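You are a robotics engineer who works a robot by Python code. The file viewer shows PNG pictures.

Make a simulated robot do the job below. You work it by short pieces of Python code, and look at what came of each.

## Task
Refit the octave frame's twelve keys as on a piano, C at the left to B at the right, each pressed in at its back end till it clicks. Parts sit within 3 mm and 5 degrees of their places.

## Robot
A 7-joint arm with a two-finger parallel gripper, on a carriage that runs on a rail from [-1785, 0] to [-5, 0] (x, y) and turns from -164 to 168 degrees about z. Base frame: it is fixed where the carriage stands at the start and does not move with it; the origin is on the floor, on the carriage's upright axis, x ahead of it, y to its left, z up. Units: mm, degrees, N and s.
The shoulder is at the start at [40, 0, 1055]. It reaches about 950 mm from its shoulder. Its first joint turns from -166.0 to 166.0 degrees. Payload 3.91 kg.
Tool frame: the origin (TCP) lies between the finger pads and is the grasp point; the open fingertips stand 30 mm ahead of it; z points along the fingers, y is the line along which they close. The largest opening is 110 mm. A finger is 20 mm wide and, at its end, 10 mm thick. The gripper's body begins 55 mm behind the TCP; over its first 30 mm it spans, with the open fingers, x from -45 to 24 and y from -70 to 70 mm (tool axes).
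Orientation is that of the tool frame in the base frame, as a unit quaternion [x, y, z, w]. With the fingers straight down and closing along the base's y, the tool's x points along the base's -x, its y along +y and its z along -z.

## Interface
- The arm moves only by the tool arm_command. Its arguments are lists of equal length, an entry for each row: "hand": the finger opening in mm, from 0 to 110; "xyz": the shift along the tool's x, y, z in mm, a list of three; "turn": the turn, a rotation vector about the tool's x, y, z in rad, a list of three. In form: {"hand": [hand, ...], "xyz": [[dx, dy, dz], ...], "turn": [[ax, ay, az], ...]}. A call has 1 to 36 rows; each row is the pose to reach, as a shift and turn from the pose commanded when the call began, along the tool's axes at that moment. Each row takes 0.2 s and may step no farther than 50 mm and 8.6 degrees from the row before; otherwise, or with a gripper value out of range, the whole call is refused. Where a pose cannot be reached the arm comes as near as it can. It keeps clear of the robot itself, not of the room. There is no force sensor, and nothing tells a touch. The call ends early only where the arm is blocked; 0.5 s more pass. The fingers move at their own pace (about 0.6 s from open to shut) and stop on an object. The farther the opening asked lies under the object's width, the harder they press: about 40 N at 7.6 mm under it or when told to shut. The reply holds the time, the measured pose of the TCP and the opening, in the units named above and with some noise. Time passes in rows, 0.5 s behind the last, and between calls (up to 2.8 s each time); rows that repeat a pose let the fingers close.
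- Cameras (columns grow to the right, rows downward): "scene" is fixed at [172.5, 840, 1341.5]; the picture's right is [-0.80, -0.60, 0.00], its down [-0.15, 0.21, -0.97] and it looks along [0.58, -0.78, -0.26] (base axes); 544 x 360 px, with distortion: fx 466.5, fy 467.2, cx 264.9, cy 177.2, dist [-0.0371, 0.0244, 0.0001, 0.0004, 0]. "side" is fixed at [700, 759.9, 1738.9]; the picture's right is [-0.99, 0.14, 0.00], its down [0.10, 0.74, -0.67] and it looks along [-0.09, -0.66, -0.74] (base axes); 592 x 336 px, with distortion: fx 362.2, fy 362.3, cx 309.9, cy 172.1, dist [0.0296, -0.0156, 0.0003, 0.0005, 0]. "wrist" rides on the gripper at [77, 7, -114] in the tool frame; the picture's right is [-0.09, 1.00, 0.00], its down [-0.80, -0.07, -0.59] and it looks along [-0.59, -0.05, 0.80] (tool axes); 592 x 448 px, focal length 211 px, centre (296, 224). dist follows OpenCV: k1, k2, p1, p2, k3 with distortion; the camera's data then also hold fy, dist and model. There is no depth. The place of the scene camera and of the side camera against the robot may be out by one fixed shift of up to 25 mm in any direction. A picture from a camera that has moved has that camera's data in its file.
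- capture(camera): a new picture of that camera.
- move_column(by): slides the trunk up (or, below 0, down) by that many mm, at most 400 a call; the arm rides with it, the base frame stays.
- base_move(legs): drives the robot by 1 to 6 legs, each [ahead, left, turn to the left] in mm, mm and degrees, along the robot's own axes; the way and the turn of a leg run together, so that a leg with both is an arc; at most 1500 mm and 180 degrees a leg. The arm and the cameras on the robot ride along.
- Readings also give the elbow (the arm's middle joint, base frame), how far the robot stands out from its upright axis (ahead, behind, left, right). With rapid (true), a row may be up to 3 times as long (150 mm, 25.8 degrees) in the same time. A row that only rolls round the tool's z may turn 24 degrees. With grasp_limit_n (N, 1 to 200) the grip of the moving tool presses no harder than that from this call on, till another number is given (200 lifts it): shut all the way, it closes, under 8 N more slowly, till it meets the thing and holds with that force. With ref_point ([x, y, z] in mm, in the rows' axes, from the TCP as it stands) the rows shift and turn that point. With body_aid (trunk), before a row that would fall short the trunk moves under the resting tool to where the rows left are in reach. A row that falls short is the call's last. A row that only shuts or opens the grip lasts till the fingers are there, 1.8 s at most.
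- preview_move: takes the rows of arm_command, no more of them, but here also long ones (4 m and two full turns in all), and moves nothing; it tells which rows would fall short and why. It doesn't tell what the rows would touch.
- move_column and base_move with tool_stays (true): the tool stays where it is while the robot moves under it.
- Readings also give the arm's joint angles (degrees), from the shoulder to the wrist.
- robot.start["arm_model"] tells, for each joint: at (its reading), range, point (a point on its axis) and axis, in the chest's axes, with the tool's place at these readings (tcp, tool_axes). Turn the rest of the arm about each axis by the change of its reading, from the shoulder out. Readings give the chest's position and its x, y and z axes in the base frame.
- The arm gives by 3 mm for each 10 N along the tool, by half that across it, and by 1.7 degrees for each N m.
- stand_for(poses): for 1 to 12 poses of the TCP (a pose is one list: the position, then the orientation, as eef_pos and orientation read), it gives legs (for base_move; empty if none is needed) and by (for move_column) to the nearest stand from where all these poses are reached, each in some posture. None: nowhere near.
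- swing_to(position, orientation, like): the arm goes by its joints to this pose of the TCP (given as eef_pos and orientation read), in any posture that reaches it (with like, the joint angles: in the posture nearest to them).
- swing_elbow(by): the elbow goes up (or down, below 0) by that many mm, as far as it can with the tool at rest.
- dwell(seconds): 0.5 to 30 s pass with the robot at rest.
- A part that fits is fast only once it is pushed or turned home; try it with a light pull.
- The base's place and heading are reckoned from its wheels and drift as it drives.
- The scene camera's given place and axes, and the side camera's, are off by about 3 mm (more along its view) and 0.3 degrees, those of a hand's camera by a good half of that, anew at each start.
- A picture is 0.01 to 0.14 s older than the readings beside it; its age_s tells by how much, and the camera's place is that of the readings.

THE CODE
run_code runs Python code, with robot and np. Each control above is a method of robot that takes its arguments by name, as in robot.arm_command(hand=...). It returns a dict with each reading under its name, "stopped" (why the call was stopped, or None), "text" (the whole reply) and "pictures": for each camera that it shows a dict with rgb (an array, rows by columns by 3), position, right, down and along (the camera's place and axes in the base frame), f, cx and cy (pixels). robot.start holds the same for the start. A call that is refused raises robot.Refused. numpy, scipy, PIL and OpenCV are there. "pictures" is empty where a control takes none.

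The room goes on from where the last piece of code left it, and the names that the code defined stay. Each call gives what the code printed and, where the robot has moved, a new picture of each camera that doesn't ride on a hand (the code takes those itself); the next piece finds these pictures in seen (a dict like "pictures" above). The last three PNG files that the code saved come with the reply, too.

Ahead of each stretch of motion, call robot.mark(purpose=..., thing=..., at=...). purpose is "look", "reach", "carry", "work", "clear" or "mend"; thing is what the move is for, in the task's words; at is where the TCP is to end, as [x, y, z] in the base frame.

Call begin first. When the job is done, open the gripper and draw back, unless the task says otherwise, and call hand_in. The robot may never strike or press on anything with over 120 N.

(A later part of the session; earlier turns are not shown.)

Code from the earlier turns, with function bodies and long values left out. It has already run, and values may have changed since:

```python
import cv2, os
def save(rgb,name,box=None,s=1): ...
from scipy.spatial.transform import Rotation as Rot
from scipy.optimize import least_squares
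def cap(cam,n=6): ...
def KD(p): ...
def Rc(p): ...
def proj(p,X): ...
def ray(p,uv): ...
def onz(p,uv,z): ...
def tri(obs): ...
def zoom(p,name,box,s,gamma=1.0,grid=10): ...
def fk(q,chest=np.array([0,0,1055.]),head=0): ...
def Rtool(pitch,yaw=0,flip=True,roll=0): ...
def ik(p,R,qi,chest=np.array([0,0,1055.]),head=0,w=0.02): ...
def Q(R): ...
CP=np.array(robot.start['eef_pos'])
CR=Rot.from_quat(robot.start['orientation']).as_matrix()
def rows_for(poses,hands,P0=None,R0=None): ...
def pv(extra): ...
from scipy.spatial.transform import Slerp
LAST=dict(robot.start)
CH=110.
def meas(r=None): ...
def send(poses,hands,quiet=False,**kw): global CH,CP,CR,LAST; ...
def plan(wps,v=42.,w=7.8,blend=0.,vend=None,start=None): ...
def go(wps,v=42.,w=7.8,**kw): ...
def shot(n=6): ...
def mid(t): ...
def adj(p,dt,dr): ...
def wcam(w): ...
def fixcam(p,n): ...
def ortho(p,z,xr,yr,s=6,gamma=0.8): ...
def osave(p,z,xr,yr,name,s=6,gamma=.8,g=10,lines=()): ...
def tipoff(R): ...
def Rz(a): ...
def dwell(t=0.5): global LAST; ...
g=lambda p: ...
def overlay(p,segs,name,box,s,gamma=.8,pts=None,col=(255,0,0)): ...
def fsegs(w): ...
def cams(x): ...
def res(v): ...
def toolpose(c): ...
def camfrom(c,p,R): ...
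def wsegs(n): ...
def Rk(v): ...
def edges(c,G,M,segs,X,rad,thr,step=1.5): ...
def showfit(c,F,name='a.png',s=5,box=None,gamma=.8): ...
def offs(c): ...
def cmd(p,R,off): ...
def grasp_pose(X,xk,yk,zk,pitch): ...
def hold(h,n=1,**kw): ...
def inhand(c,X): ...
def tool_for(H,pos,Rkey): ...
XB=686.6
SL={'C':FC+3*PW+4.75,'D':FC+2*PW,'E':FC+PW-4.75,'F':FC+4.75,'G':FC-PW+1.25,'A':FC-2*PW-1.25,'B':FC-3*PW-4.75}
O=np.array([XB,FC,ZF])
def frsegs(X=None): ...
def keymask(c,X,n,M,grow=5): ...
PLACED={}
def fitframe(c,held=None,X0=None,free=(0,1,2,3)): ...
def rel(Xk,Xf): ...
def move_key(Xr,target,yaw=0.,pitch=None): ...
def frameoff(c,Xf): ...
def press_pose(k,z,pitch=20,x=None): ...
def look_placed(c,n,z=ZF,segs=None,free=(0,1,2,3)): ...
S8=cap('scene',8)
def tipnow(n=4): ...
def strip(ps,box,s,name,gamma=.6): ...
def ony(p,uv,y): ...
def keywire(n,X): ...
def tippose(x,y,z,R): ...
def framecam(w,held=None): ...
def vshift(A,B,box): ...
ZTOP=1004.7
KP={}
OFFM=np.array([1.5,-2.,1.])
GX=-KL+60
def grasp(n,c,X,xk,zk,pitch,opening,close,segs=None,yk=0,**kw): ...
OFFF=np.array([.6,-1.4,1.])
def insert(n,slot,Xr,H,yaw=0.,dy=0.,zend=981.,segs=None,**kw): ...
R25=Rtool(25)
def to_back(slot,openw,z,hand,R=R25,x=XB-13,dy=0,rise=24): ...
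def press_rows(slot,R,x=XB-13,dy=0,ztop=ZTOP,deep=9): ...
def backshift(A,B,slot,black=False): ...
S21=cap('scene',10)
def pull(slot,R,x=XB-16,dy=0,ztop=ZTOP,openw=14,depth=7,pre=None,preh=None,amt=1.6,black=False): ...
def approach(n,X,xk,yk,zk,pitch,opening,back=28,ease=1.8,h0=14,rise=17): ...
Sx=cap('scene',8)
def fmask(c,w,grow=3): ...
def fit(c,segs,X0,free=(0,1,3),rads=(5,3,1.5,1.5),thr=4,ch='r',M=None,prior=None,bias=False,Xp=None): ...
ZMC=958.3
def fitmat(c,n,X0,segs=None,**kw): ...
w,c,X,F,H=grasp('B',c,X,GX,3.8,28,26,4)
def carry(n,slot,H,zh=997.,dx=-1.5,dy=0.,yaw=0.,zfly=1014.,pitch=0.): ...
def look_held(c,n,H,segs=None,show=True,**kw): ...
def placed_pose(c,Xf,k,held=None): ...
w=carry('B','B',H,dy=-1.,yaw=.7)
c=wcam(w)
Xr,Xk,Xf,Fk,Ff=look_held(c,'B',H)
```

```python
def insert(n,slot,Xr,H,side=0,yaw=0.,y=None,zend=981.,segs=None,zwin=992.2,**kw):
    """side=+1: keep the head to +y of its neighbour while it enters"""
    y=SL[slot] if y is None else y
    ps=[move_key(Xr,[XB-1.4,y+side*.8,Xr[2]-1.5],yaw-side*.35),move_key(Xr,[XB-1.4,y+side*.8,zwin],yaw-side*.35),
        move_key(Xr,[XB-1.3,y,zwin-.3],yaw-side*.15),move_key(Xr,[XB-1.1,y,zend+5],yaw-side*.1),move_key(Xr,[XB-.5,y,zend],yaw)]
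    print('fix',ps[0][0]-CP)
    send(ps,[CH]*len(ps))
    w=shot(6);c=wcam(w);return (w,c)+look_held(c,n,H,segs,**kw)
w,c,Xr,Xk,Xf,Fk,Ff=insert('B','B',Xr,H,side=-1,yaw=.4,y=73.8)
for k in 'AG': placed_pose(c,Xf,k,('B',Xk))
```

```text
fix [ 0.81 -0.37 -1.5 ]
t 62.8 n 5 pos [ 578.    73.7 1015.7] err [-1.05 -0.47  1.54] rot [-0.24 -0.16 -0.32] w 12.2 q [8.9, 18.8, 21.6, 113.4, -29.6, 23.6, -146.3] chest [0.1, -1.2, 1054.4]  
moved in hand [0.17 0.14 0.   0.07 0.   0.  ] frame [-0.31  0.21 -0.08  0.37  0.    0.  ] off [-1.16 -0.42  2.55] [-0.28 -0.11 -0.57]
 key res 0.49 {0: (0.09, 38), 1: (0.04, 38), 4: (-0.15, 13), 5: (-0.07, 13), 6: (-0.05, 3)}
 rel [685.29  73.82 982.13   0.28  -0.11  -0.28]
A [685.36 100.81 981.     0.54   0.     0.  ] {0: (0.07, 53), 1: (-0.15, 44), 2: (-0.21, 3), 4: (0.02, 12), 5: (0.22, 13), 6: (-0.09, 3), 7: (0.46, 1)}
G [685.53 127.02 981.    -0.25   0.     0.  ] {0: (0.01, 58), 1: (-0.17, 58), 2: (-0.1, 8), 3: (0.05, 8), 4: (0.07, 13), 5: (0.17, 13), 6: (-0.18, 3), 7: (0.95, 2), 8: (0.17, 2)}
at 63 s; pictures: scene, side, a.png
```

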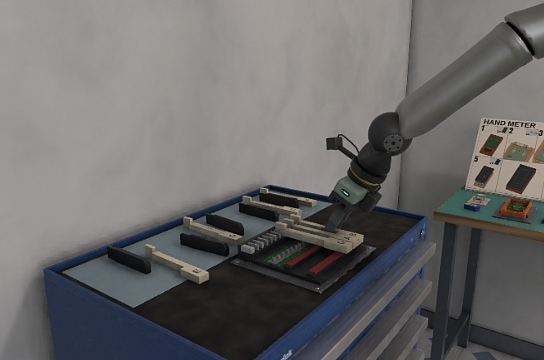

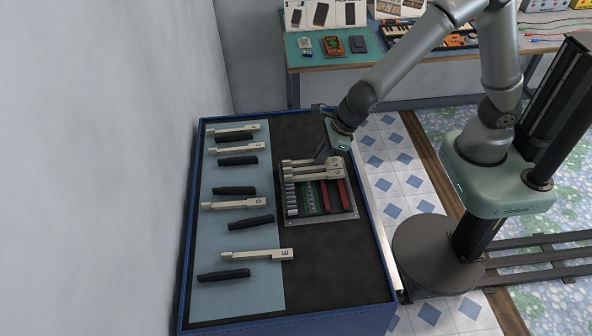

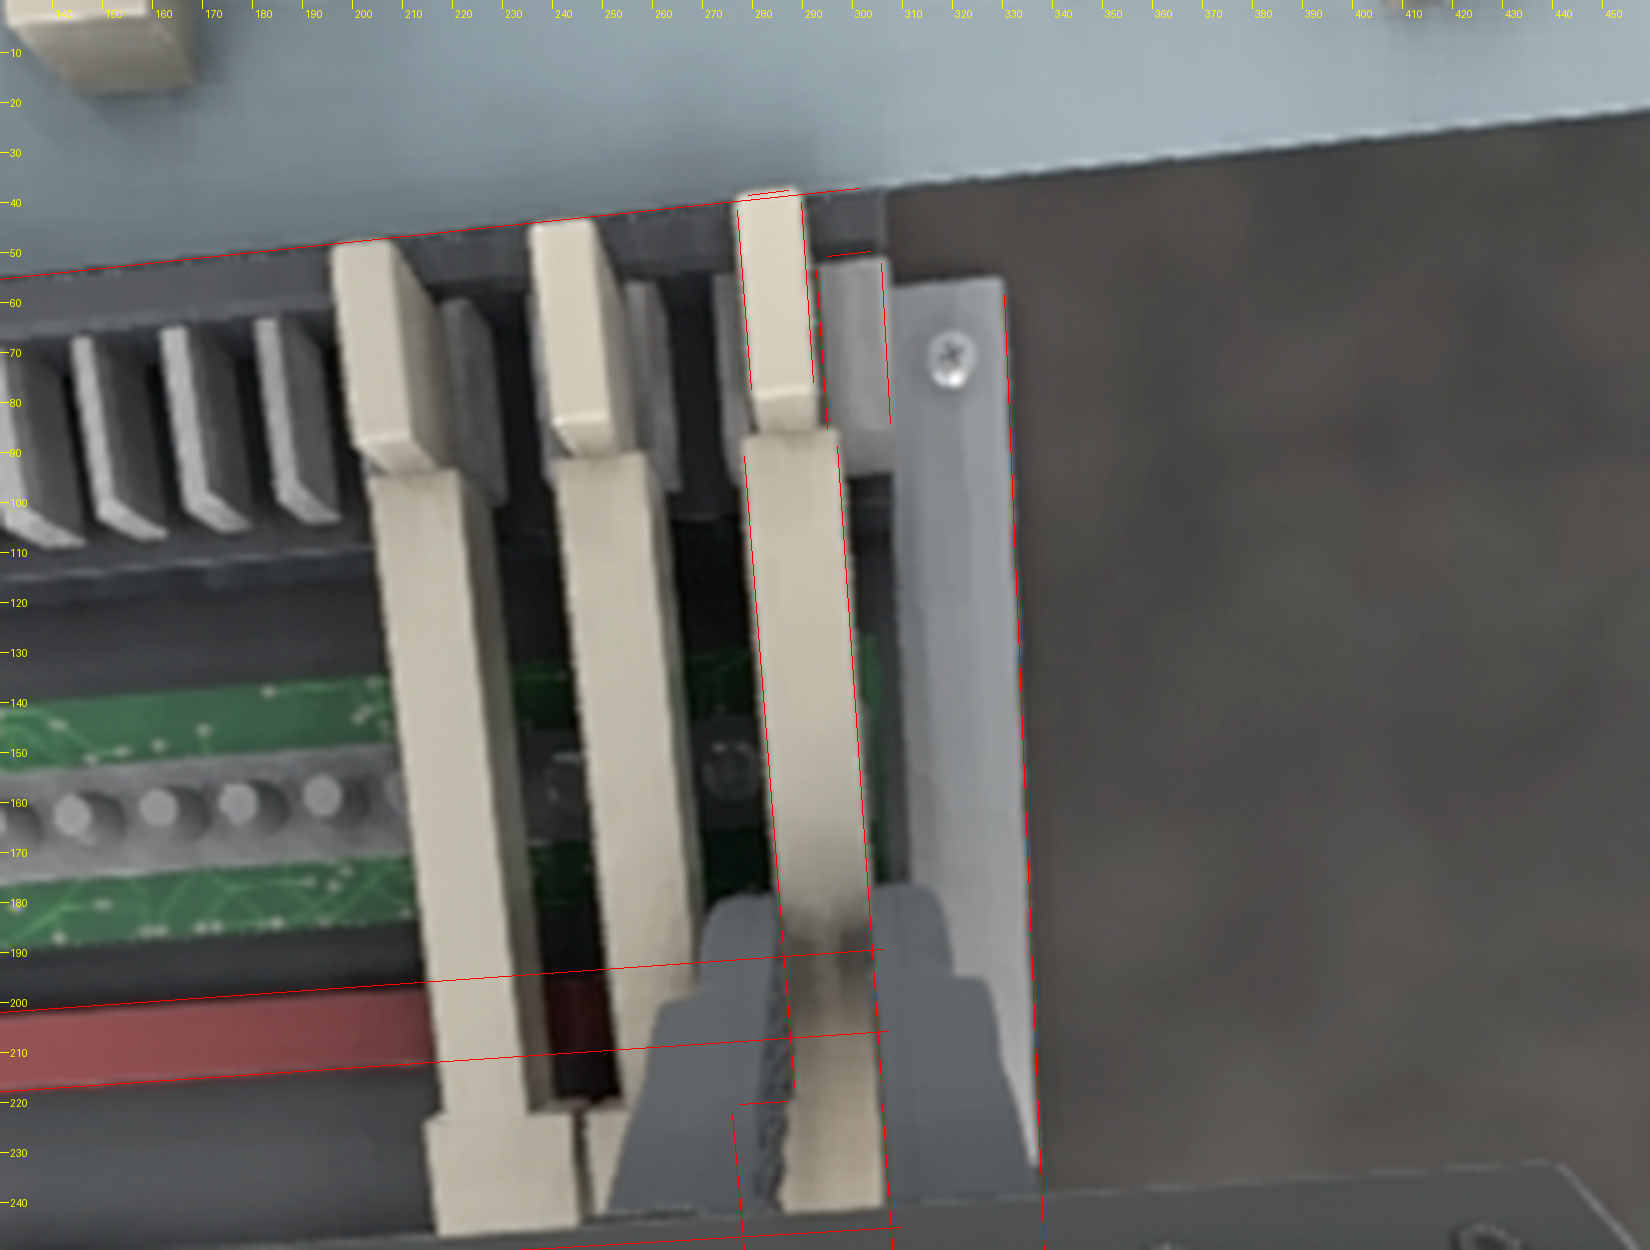

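```python
def finish_white(k,openw=16.7,R=R25,dy=0,do_pull=True):
    PLACED[k]=np.array([XB-.6,SL[k],981,0,0,0])
    A=cap('scene',10)
    p1,h1=to_back(k,openw,ZTOP+6,0,R=R,dy=dy)
    robot.mark(purpose='work',thing='back end of key '+k,at=[float(v) for v in tippose(XB-13,SL[k]+dy,ZTOP,R)[0]])
    p2=press_rows(k,R,dy=dy)
    send(p1+p2,h1+[0]*len(p2),grasp_limit_n=200)
    B=cap('scene',10);print('drop px',backshift(A,B,k))
    return A,B
A1,B1=finish_white('B',R=Rtool(26))
A2,B2=pull('B',CR)
print('still down',backshift(B1,B2,'B'),'A',backshift(S21,B2,'A'),'G',vshift(S8,B2,(286,233,296,241)))
strip([A1,B2],(265,200,375,260),7,'a.png')
```

```text
t 65.9 n 12 pos [ 669.6   74.1 1040.2] err [ 1.46 -0.8   1.35] rot [ 0.   -0.13  0.  ] w 0.0 q [9.9, 30.1, 24.5, 91.9, -27.1, 36.8, -152.7] chest [0.5, -1.2, 1054.2]  
drop px 0.32
t 67.7 n 4 pos [ 665.9   74.2 1029.4] err [ 0.76 -0.7   1.55] rot [ 0.09 -0.13  0.14] w 7.1 q [9.7, 30.4, 24.1, 93.2, -27.6, 35.1, -152.0] chest [0.4, -1.0, 1054.4]  
PULL B hand rose 0.0 of 1.6 key shift px 0.0 w 6.7
still down 0.03 A 0.05 G 0.43804407451035005
at 68 s; pictures: scene, side, a.png
```

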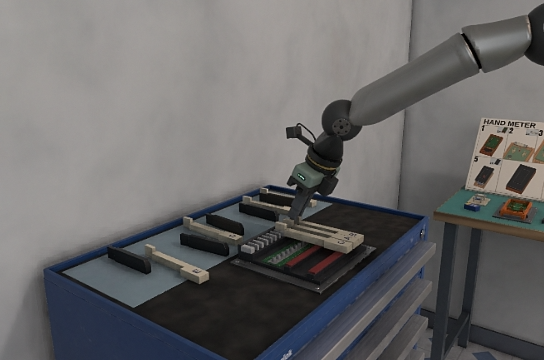

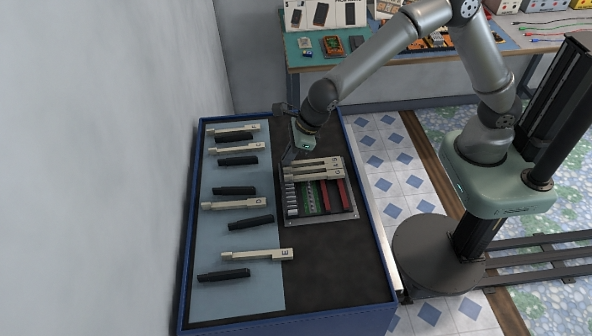

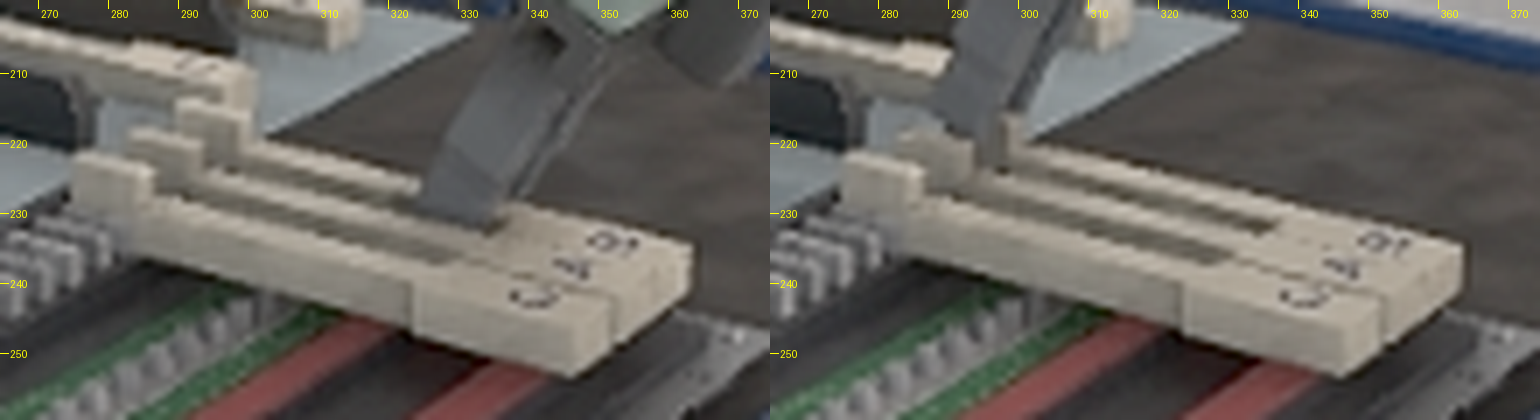

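```python
REF={'G':S21,'A':S21,'B':B1}
def check_all():
    Sx=cap('scene',10);print('vs pressed',{k:backshift(REF[k],Sx,k,'#' in k) for k in REF});return Sx
w=approach('key F',KP['F'],GX,0,3.8,25,26);c=wcam(w)
X,F=fitmat(c,'F',KP['F']);print(offs(c)[0],np.degrees(Rot.from_matrix(offs(c)[1]).as_rotvec()));showfit(c,F,box=(150,0,400,250))
_=check_all()
```

```text
t 71.4 n 12 pos [ 784.4 -112.5 1020.3] err [-1.39 -2.19  1.21] rot [ 0.2   0.04 -0.28] w 25.4 q [29.2, 55.5, 43.7, 57.4, -38.5, 53.7, -172.7] chest [-0.7, -0.1, 1054.2]  
F [ 905.   -109.82  959.79    1.14    0.      0.  ] z prior 959.8 0.36 {0: (0.1, 58), 1: (-0.04, 58), 2: (-0.07, 20), 4: (-0.04, 13), 5: (0.06, 13), 6: (-0.02, 3), 7: (0.39, 2)}
[-0.5  -1.74  1.54] [ 0.26 -0.07 -0.22]
vs pressed {'G': -0.04, 'A': -0.0, 'B': -0.03}
at 71 s; pictures: scene, side, a.png
```

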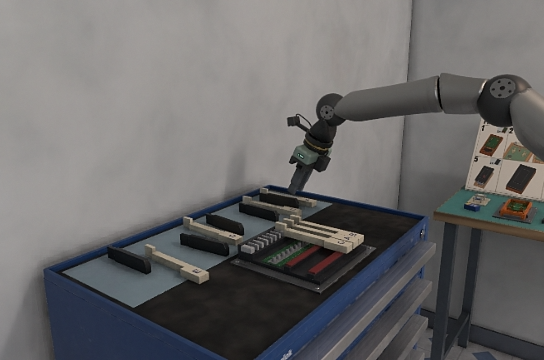

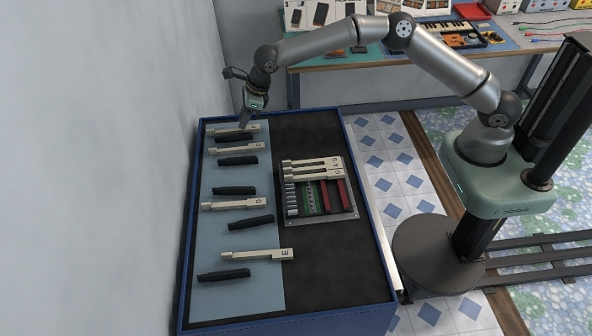

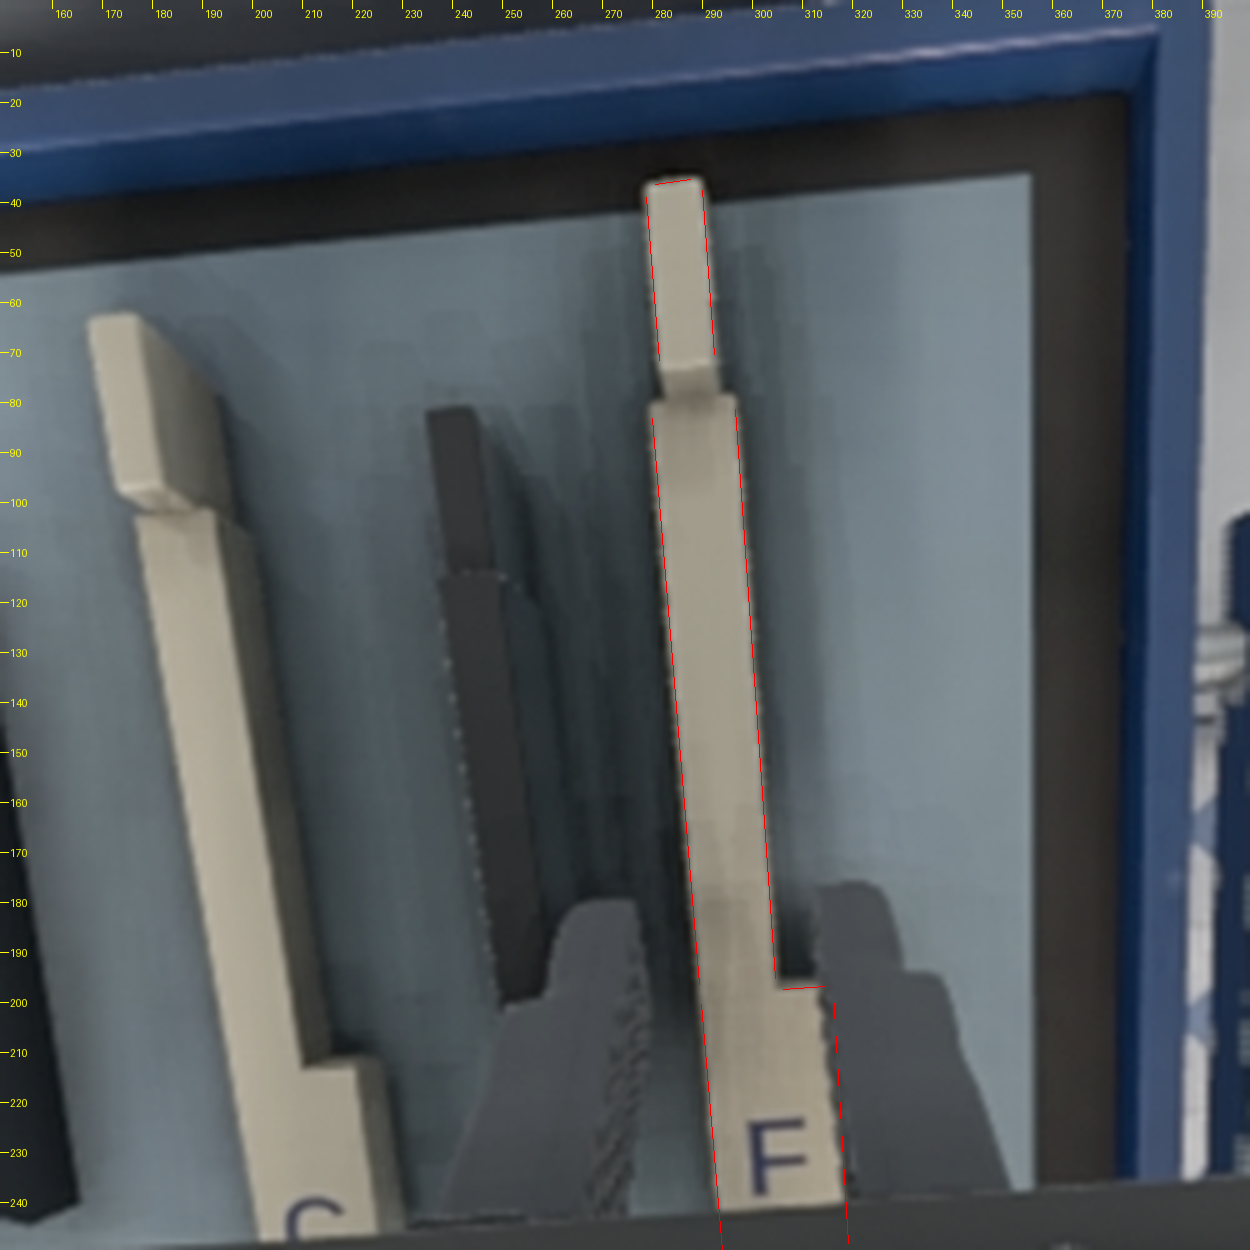

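```python
WF=w
KP['C'],_=fitmat(c,'C',KP['C'])
w,c,X,F,H=grasp('F',c,X,GX,3.8,25,25,4)
showfit(c,F,'b.png')
assert 11<LAST['width']<13.5 and abs(X[1]+110)<3
w=carry('F','F',H,dy=.9,yaw=-.4);c=wcam(w)
Xr,Xk,Xf,Fk,Ff=look_held(c,'F',H);print(SL['F'])
for k in 'GAB': placed_pose(c,Xf,k,('F',Xk))
```

```text
C [895.34 -25.13 959.39   0.88   0.     0.  ] z prior 959.8 -0.11 {0: (0.16, 58), 1: (0.08, 58), 2: (-0.07, 16), 3: (-0.08, 16), 4: (-0.22, 13), 5: (-0.09, 13), 6: (-0.13, 3), 7: (0.24, 4)}
lateral fix [ 0.75 -0.06  0.35]
t 73.0 n 5 pos [ 798.1 -111.8  995.7] err [-0.51 -1.6   2.23] rot [ 0.1  -0.25 -0.1 ] w 12.5 q [27.4, 58.7, 42.5, 54.7, -39.5, 52.6, -173.0] chest [-0.7, -0.1, 1054.2]  
F [ 904.88 -109.96  960.72    1.17    0.      0.  ] z prior 960.7 0.32 {0: (0.12, 38), 1: (-0.09, 38), 2: (-0.11, 6), 4: (-0.06, 13), 5: (0.06, 13), 6: (0.05, 3)}
tip in key frame [-102.14    0.25    3.78]
t 76.3 n 14 pos [ 579.3  157.5 1033.6] err [ 0.7  -0.07  2.43] rot [-0.22  0.1   0.34] w 12.5 q [15.7, 25.7, 44.2, 106.1, -46.0, 39.1, -125.5] chest [-0.7, 0.4, 1055.8]  
moved in hand [-0.27  0.08  0.    0.1   0.    0.  ] frame [-0.33 -0.28  0.04  0.23  0.    0.  ] off [ 0.52 -0.5   1.27] [-0.19  0.03  0.07]
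 key res 0.48 {0: (0.05, 38), 1: (-0.12, 38), 2: (-0.08, 7), 4: (-0.04, 13), 5: (0.28, 13), 6: (0.03, 3)}
 rel [684.72 156.1  997.21  -0.23   0.03  -0.19]
154.2
G [685.77 127.17 981.     0.1    0.     0.  ] {0: (-0.15, 46), 1: (0.08, 58), 3: (-0.06, 11), 4: (0.09, 13), 5: (-0.06, 13), 6: (-0.08, 3), 8: (0.22, 2)}
A [685.87 100.76 981.     0.85   0.     0.  ] {0: (-0.23, 58), 1: (0.2, 58), 2: (0.06, 11), 3: (-0.65, 11), 4: (0.5, 12), 5: (0.06, 13), 6: (-0.24, 3), 7: (0.01, 2), 8: (0.15, 2)}
B [685.77  74.28 981.     0.75   0.     0.  ] {0: (0.21, 58), 1: (0.14, 58), 2: (-0.73, 11), 3: (-0.27, 11), 4: (0.02, 13), 5: (-0.06, 13), 6: (0.04, 3), 7: (0.07, 4)}
at 76 s; pictures: scene, side, b.png, a.png
```

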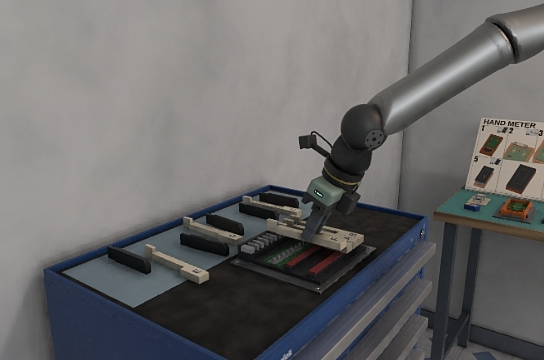

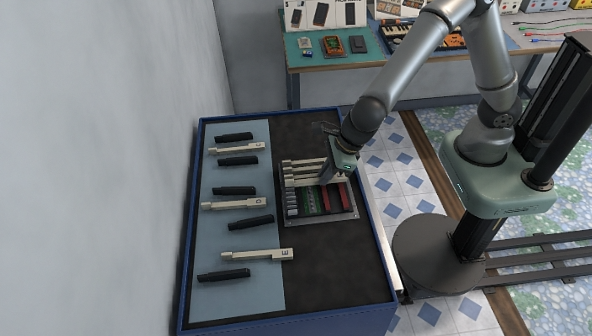

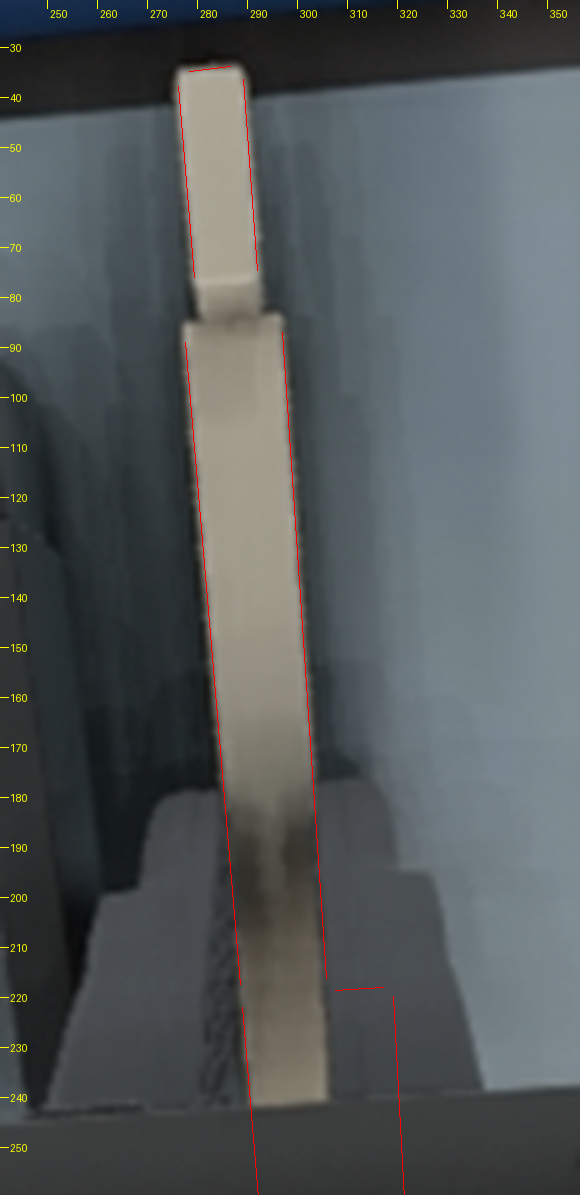

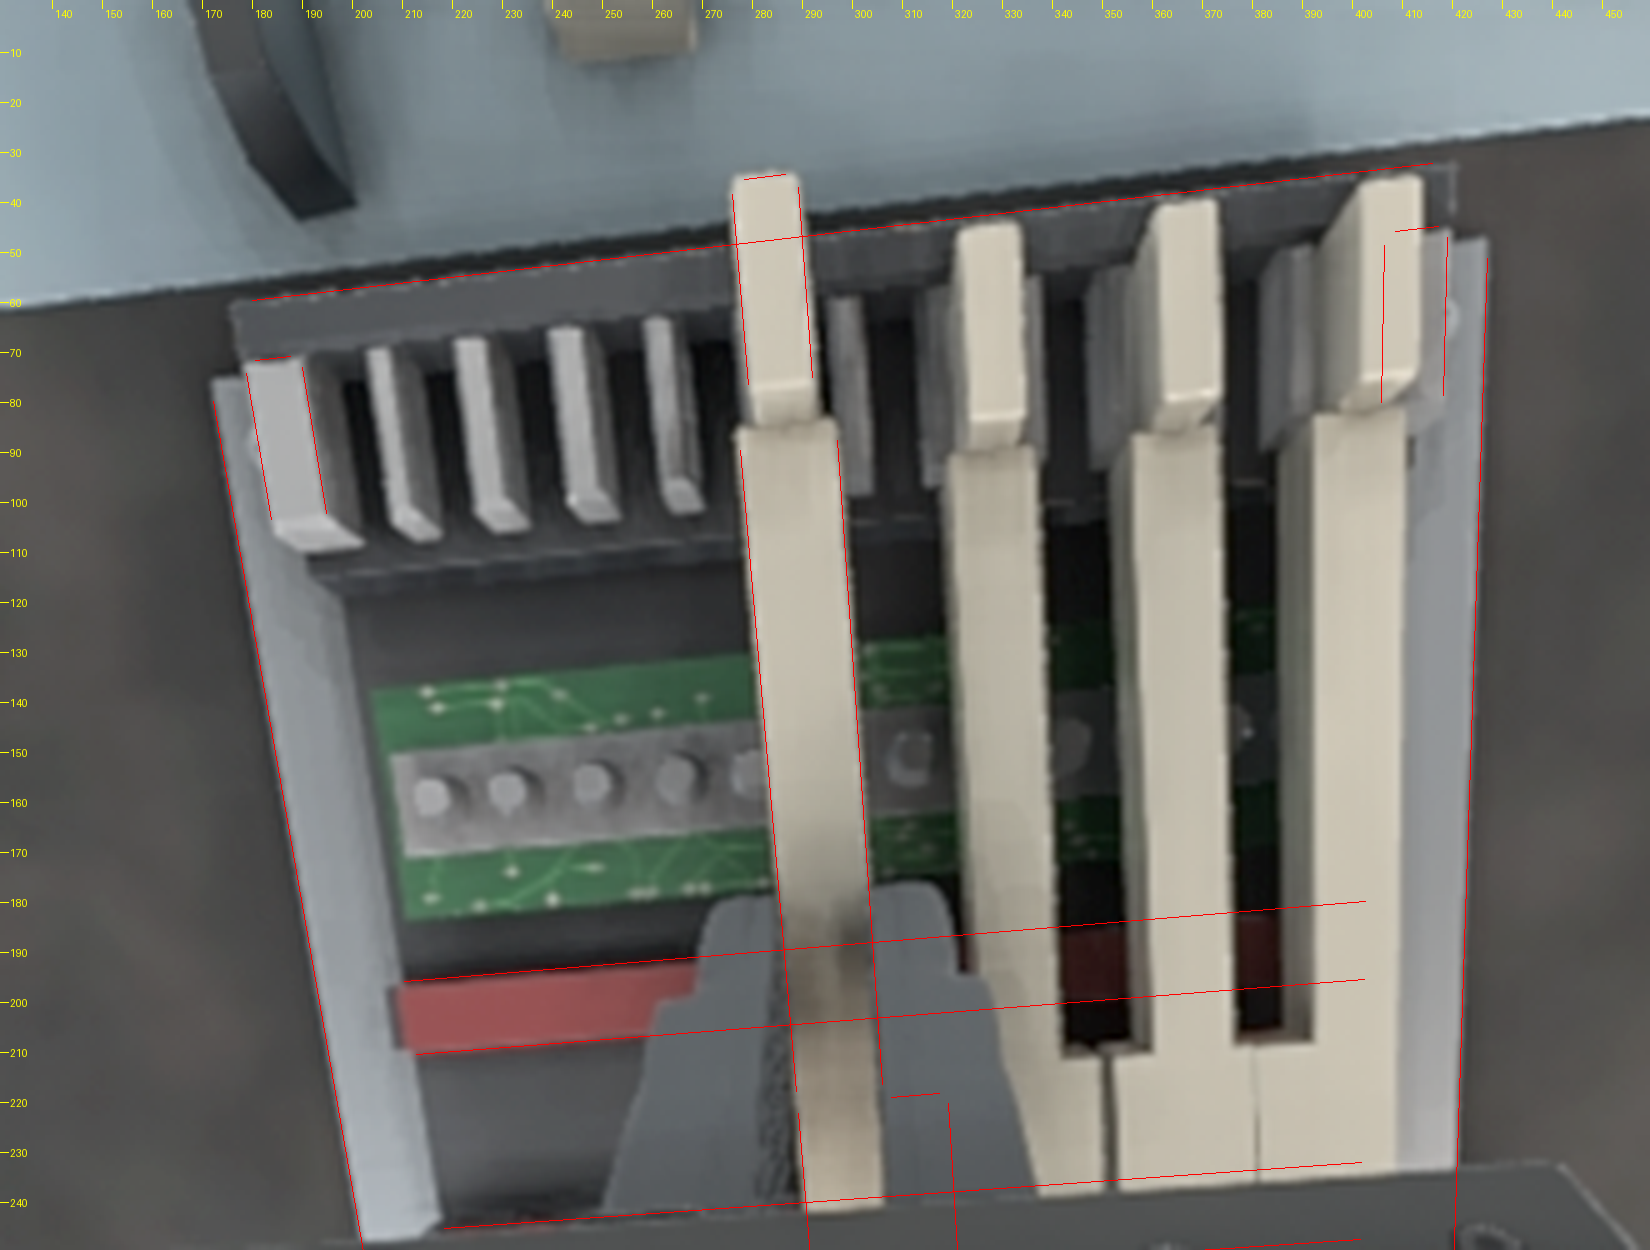

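```python
OFFF=np.array([.4,-.7,1.3])
w,c,Xr,Xk,Xf,Fk,Ff=insert('F','F',Xr,H,side=1,yaw=0.)
for k in 'GA': placed_pose(c,Xf,k,('F',Xk))
```

```text
fix [ 0.48 -0.87 -1.5 ]
t 77.5 n 5 pos [ 579.1  155.3 1017.6] err [-0.87  0.05  2.64] rot [-0.19 -0.37  0.01] w 12.5 q [14.8, 26.6, 42.5, 107.4, -48.4, 36.8, -123.4] chest [-1.2, 0.5, 1055.8]  
moved in hand [-0.06  0.18  0.    0.14  0.    0.  ] frame [0.05 1.58 0.28 0.25 0.   0.  ] off [-0.7  -1.15  2.39] [-0.11 -0.41 -0.1 ]
 key res 0.36 {0: (0.16, 38), 1: (-0.0, 38), 2: (-0.11, 7), 4: (-0.22, 13), 5: (-0.02, 13), 6: (-0.03, 3)}
 rel [685.36 153.38 982.94  -0.13  -0.41  -0.11]
G [685.76 127.11 981.     0.09   0.     0.  ] {0: (-0.13, 45), 1: (0.09, 58), 3: (-0.17, 8), 4: (0.16, 11), 5: (-0.08, 13), 6: (0.0, 3), 8: (-0.13, 2)}
A [685.71 100.74 981.     0.86   0.     0.  ] {0: (-0.21, 58), 1: (0.21, 58), 2: (0.1, 8), 3: (-0.7, 8), 4: (0.36, 12), 5: (-0.0, 13), 6: (0.11, 3), 7: (-0.13, 2), 8: (0.03, 2)}
at 78 s; pictures: scene, side, a.png
```

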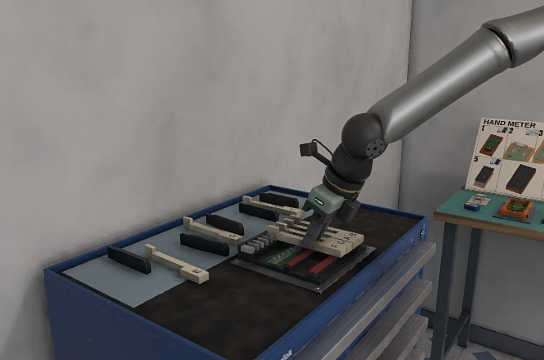

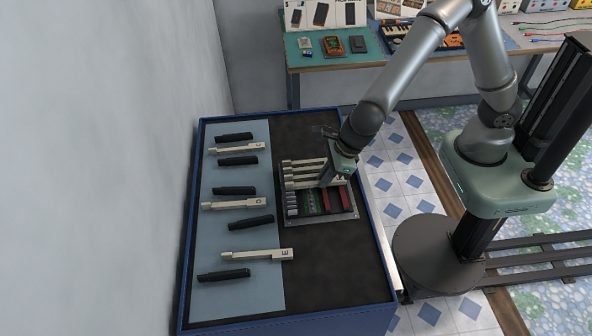

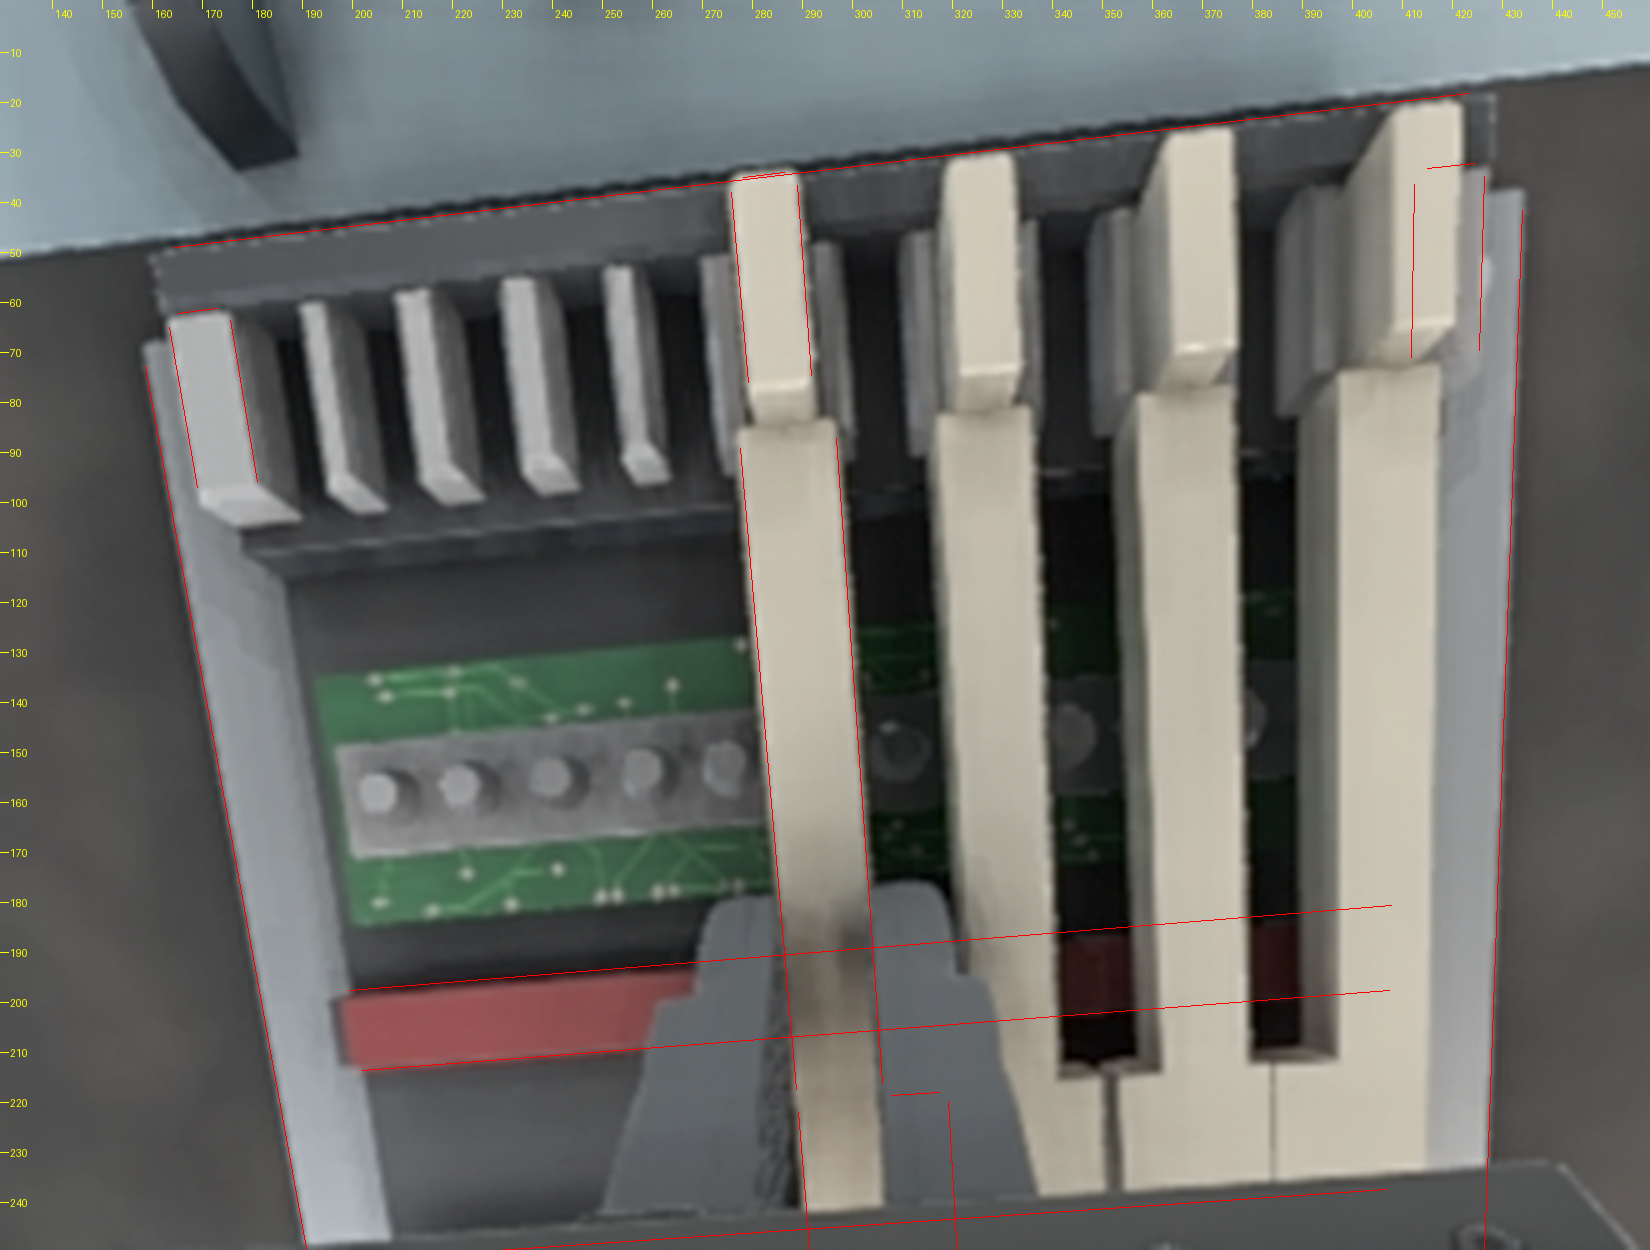

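```python
SL['F']=153.9
A1,B1=finish_white('F');REF['F']=B1
A2,B2=pull('F',CR)
w=shot(6);zoom(w,'b.png',(200,150,420,250),7,.6)
_=check_all()
strip([A1,B2],(255,200,375,265),7,'a.png')
```

```text
t 80.7 n 12 pos [ 670.   154.5 1041.3] err [ 1.32 -0.6   2.38] rot [-0.11 -0.29 -0.02] w 0.0 q [12.5, 37.3, 42.6, 87.1, -46.3, 46.7, -133.8] chest [-0.8, 0.5, 1055.6]  
drop px 0.55
t 82.6 n 4 pos [ 666.8  155.  1029.4] err [ 1.12 -0.1   1.48] rot [ 0.2  -0.29  0.16] w 7.3 q [12.3, 37.5, 42.0, 88.5, -47.1, 45.1, -132.6] chest [-0.7, 0.6, 1055.8]  
PULL F hand rose 0.0 of 1.6 key shift px 0.0 w 6.6
vs pressed {'G': -0.09, 'A': 0.01, 'B': -0.01, 'F': 0.03}
at 83 s; pictures: scene, side, b.png, a.png
```

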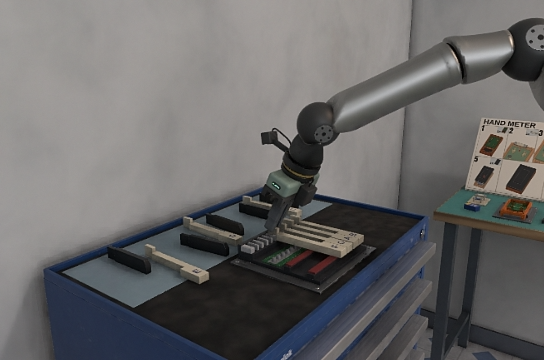

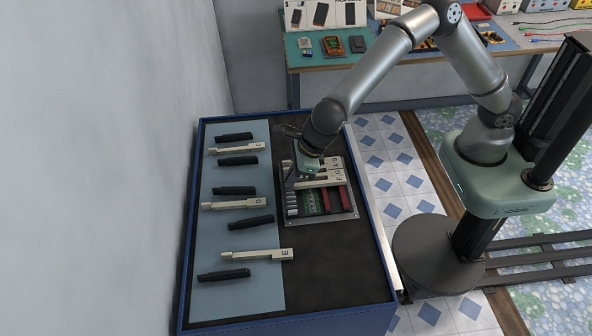

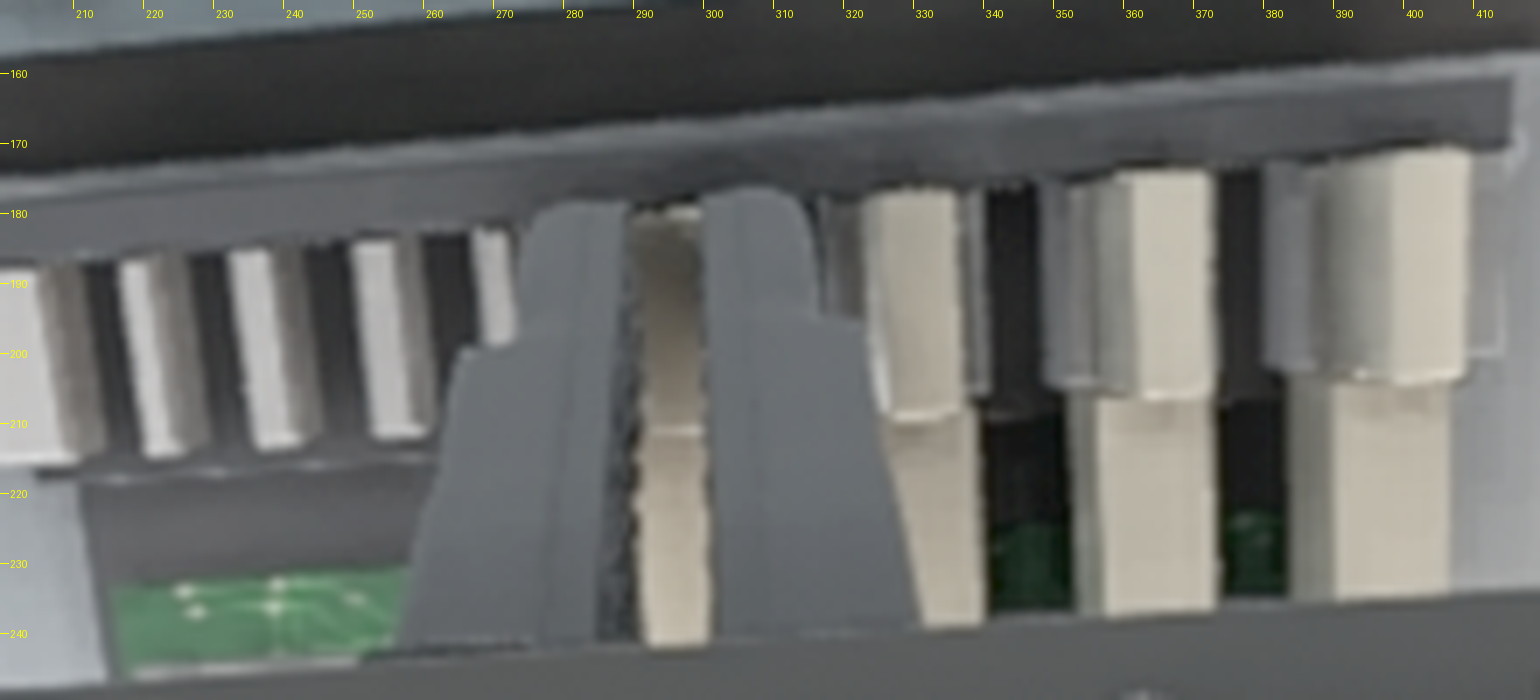

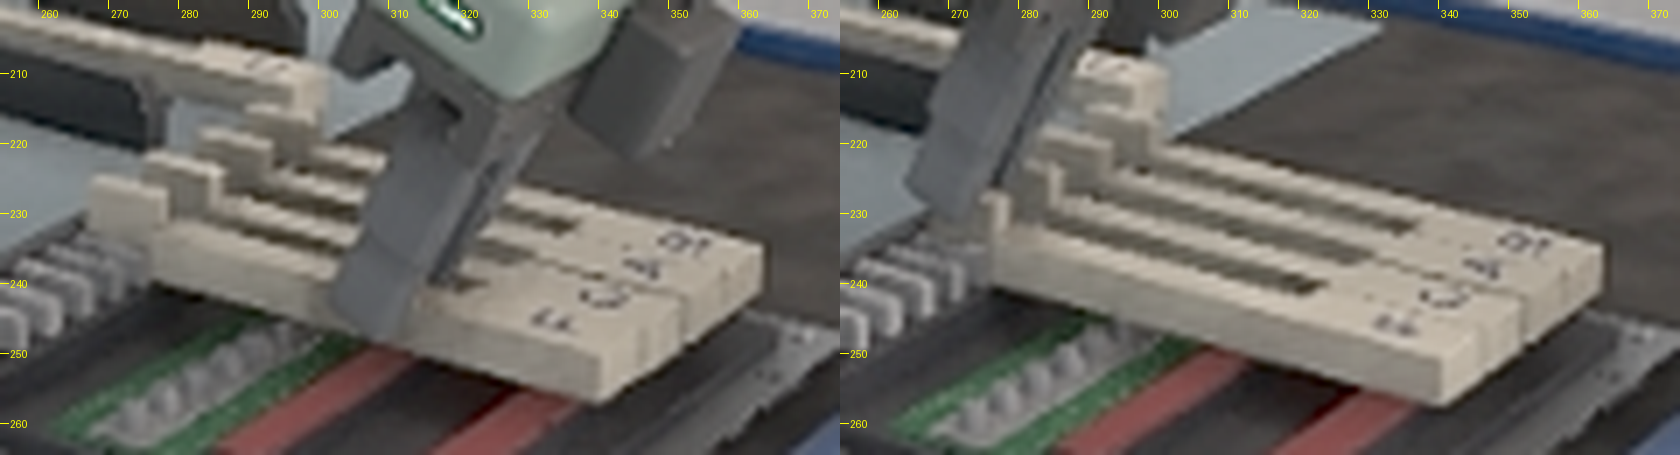

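```python
w=approach('key E',KP['E'],GX,0,7.5,23,26,back=24);c=wcam(w)
X,F=fitmat(c,'E',KP['E']);print(offs(c)[0],np.degrees(Rot.from_matrix(offs(c)[1]).as_rotvec()));showfit(c,F,box=(170,0,420,250))
_=check_all()
```

```text
t 85.8 n 11 pos [ 731.1  332.2 1021.6] err [-1.32 -1.33  1.99] rot [ 0.03 -0.21  0.15] w 26.0 q [-15.8, 60.0, 37.2, 43.7, -48.9, 67.1, -132.2] chest [-0.8, 0.3, 1055.8]  
E [847.33 326.91 960.22  -2.44   0.     0.  ] z prior 960.7 0.24 {0: (0.1, 58), 1: (-0.06, 58), 2: (-0.19, 12), 3: (-0.01, 19), 4: (-0.05, 13), 5: (0.08, 13), 6: (-0.17, 3), 7: (0.16, 3)}
[-0.69 -1.49  2.38] [ 0.04 -0.23  0.05]
vs pressed {'G': -0.1, 'A': -0.01, 'B': -0.06, 'F': -0.01}
at 86 s; pictures: scene, side, a.png
```

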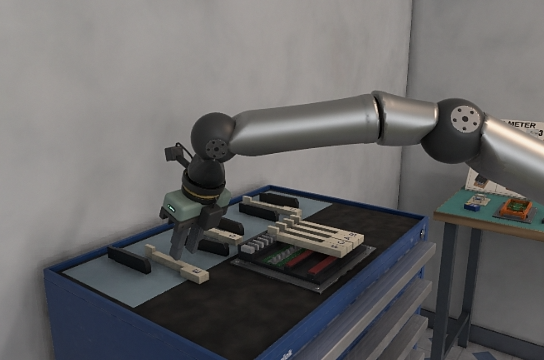

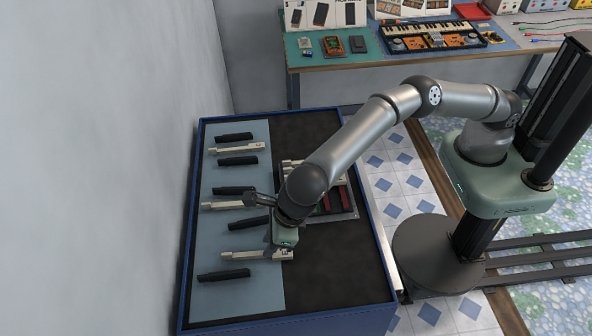

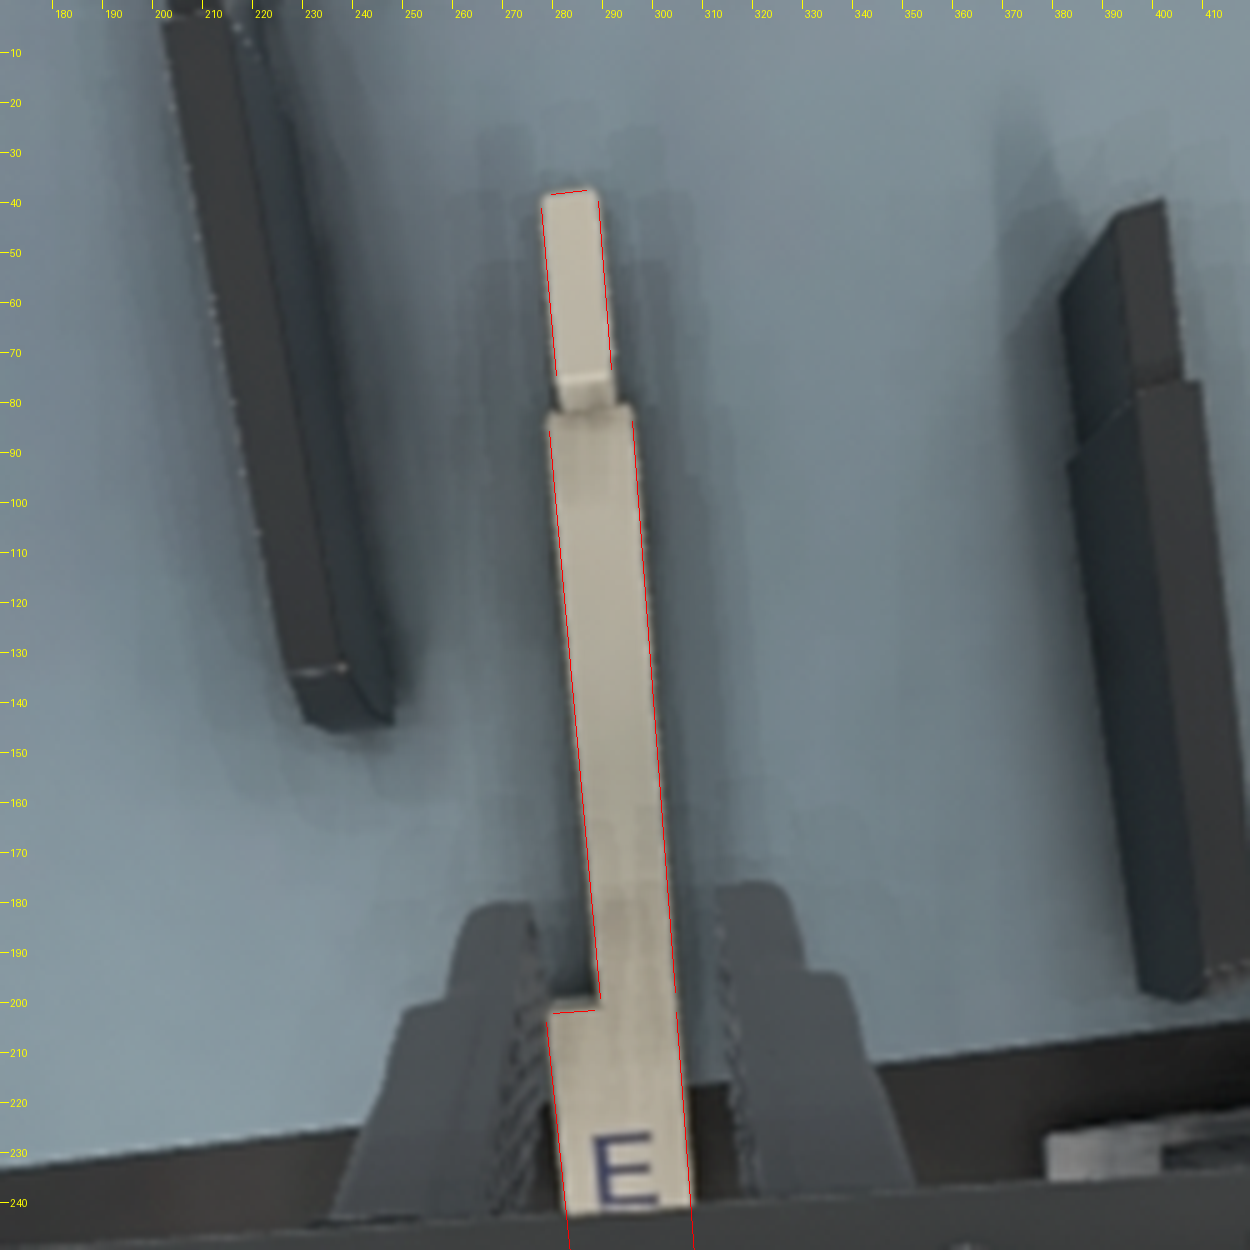

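```python
WE=w
w,c,X,F,H=grasp('E',c,X,GX,7.5,23,25,4)
showfit(c,F,'b.png')
assert 11<LAST['width']<13.5 and abs(X[1]-327)<3
HE_tip=Rk(X[3:6]).T@(toolpose(c)[0]+tipoff(toolpose(c)[1])-X[:3])
w=carry('E','E',H,dy=1.2,yaw=-.3);c=wcam(w)
Xr,Xk,Xf,Fk,Ff=look_held(c,'E',H);print(SL['E'],Ff['res'])
for k in 'FGA': placed_pose(c,Xf,k,('E',Xk))
Sx=cap('scene',8);overlay(fixcam(Sx,'S'),keywire('E',Xr),'c.png',(250,200,375,270),12,.6)
```

```text
lateral fix [ 0.29 -0.19  0.12]
t 87.3 n 4 pos [742.1 332.5 997.8] err [-0.2  -0.4   0.94] rot [-0.35  0.05 -0.17] w 11.7 q [-16.8, 63.5, 36.6, 39.8, -49.1, 67.0, -133.8] chest [-0.7, 0.5, 1055.8]  
E [847.12 326.9  960.08  -2.68   0.     0.  ] z prior 960.1 0.32 {0: (0.05, 37), 1: (-0.07, 38), 4: (-0.0, 13), 5: (0.13, 13), 6: (-0.02, 3)}
tip in key frame [-101.99    0.31    7.04]
t 89.8 n 10 pos [ 581.3  170.5 1035.3] err [ 1.03 -0.58  1.03] rot [-0.25 -0.1  -0.23] w 11.7 q [13.9, 27.5, 44.5, 103.1, -44.2, 42.9, -126.4] chest [-0.4, -0.8, 1056.5]  
moved in hand [ 0.06  0.02  0.   -0.06  0.    0.  ] frame [0.25 0.7  0.7  0.26 0.   0.  ] off [ 1.25 -1.27  0.93] [-0.29 -0.23 -0.35]
 key res 0.42 {0: (0.03, 37), 1: (-0.08, 38), 4: (0.04, 13), 5: (0.16, 13), 6: (-0.01, 3)}
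 rel [686.15 168.03 997.06  -0.71  -0.23  -0.29]
168.2 {0: (0.21, 12), 1: (0.44, 2), 2: (0.04, 13), 4: (-0.9, 3), 6: (0.15, 104), 7: (-0.82, 37), 8: (-0.04, 25), 11: (-0.18, 100), 12: (-0.1, 102), 13: (-0.12, 12), 14: (-0.19, 12), 15: (-0.02, 12), 16: (-0.19, 12), 17: (0.31, 12), 18: (-0.28, 12), 19: (0.58, 8), 25: (-1.29, 1), 29: (-0.89, 12), 33: (-0.56, 1)}
F [685.66 154.15 981.     0.41   0.     0.  ] {1: (0.06, 45), 4: (0.08, 13), 5: (-0.17, 13), 6: (-0.04, 3)}
G [685.8  127.27 981.     0.12   0.     0.  ] {0: (-0.11, 58), 1: (0.11, 58), 3: (-0.13, 11), 4: (0.21, 13), 5: (-0.07, 13), 6: (0.07, 3), 7: (-0.22, 2), 8: (-0.01, 2)}
A [685.85 100.87 981.     0.82   0.     0.  ] {0: (-0.19, 58), 1: (0.22, 58), 2: (-0.05, 11), 3: (-0.75, 11), 4: (0.5, 13), 5: (0.04, 13), 6: (0.01, 3), 7: (0.05, 2), 8: (-0.02, 2)}
at 90 s; pictures: scene, side, b.png, a.png, c.png
```

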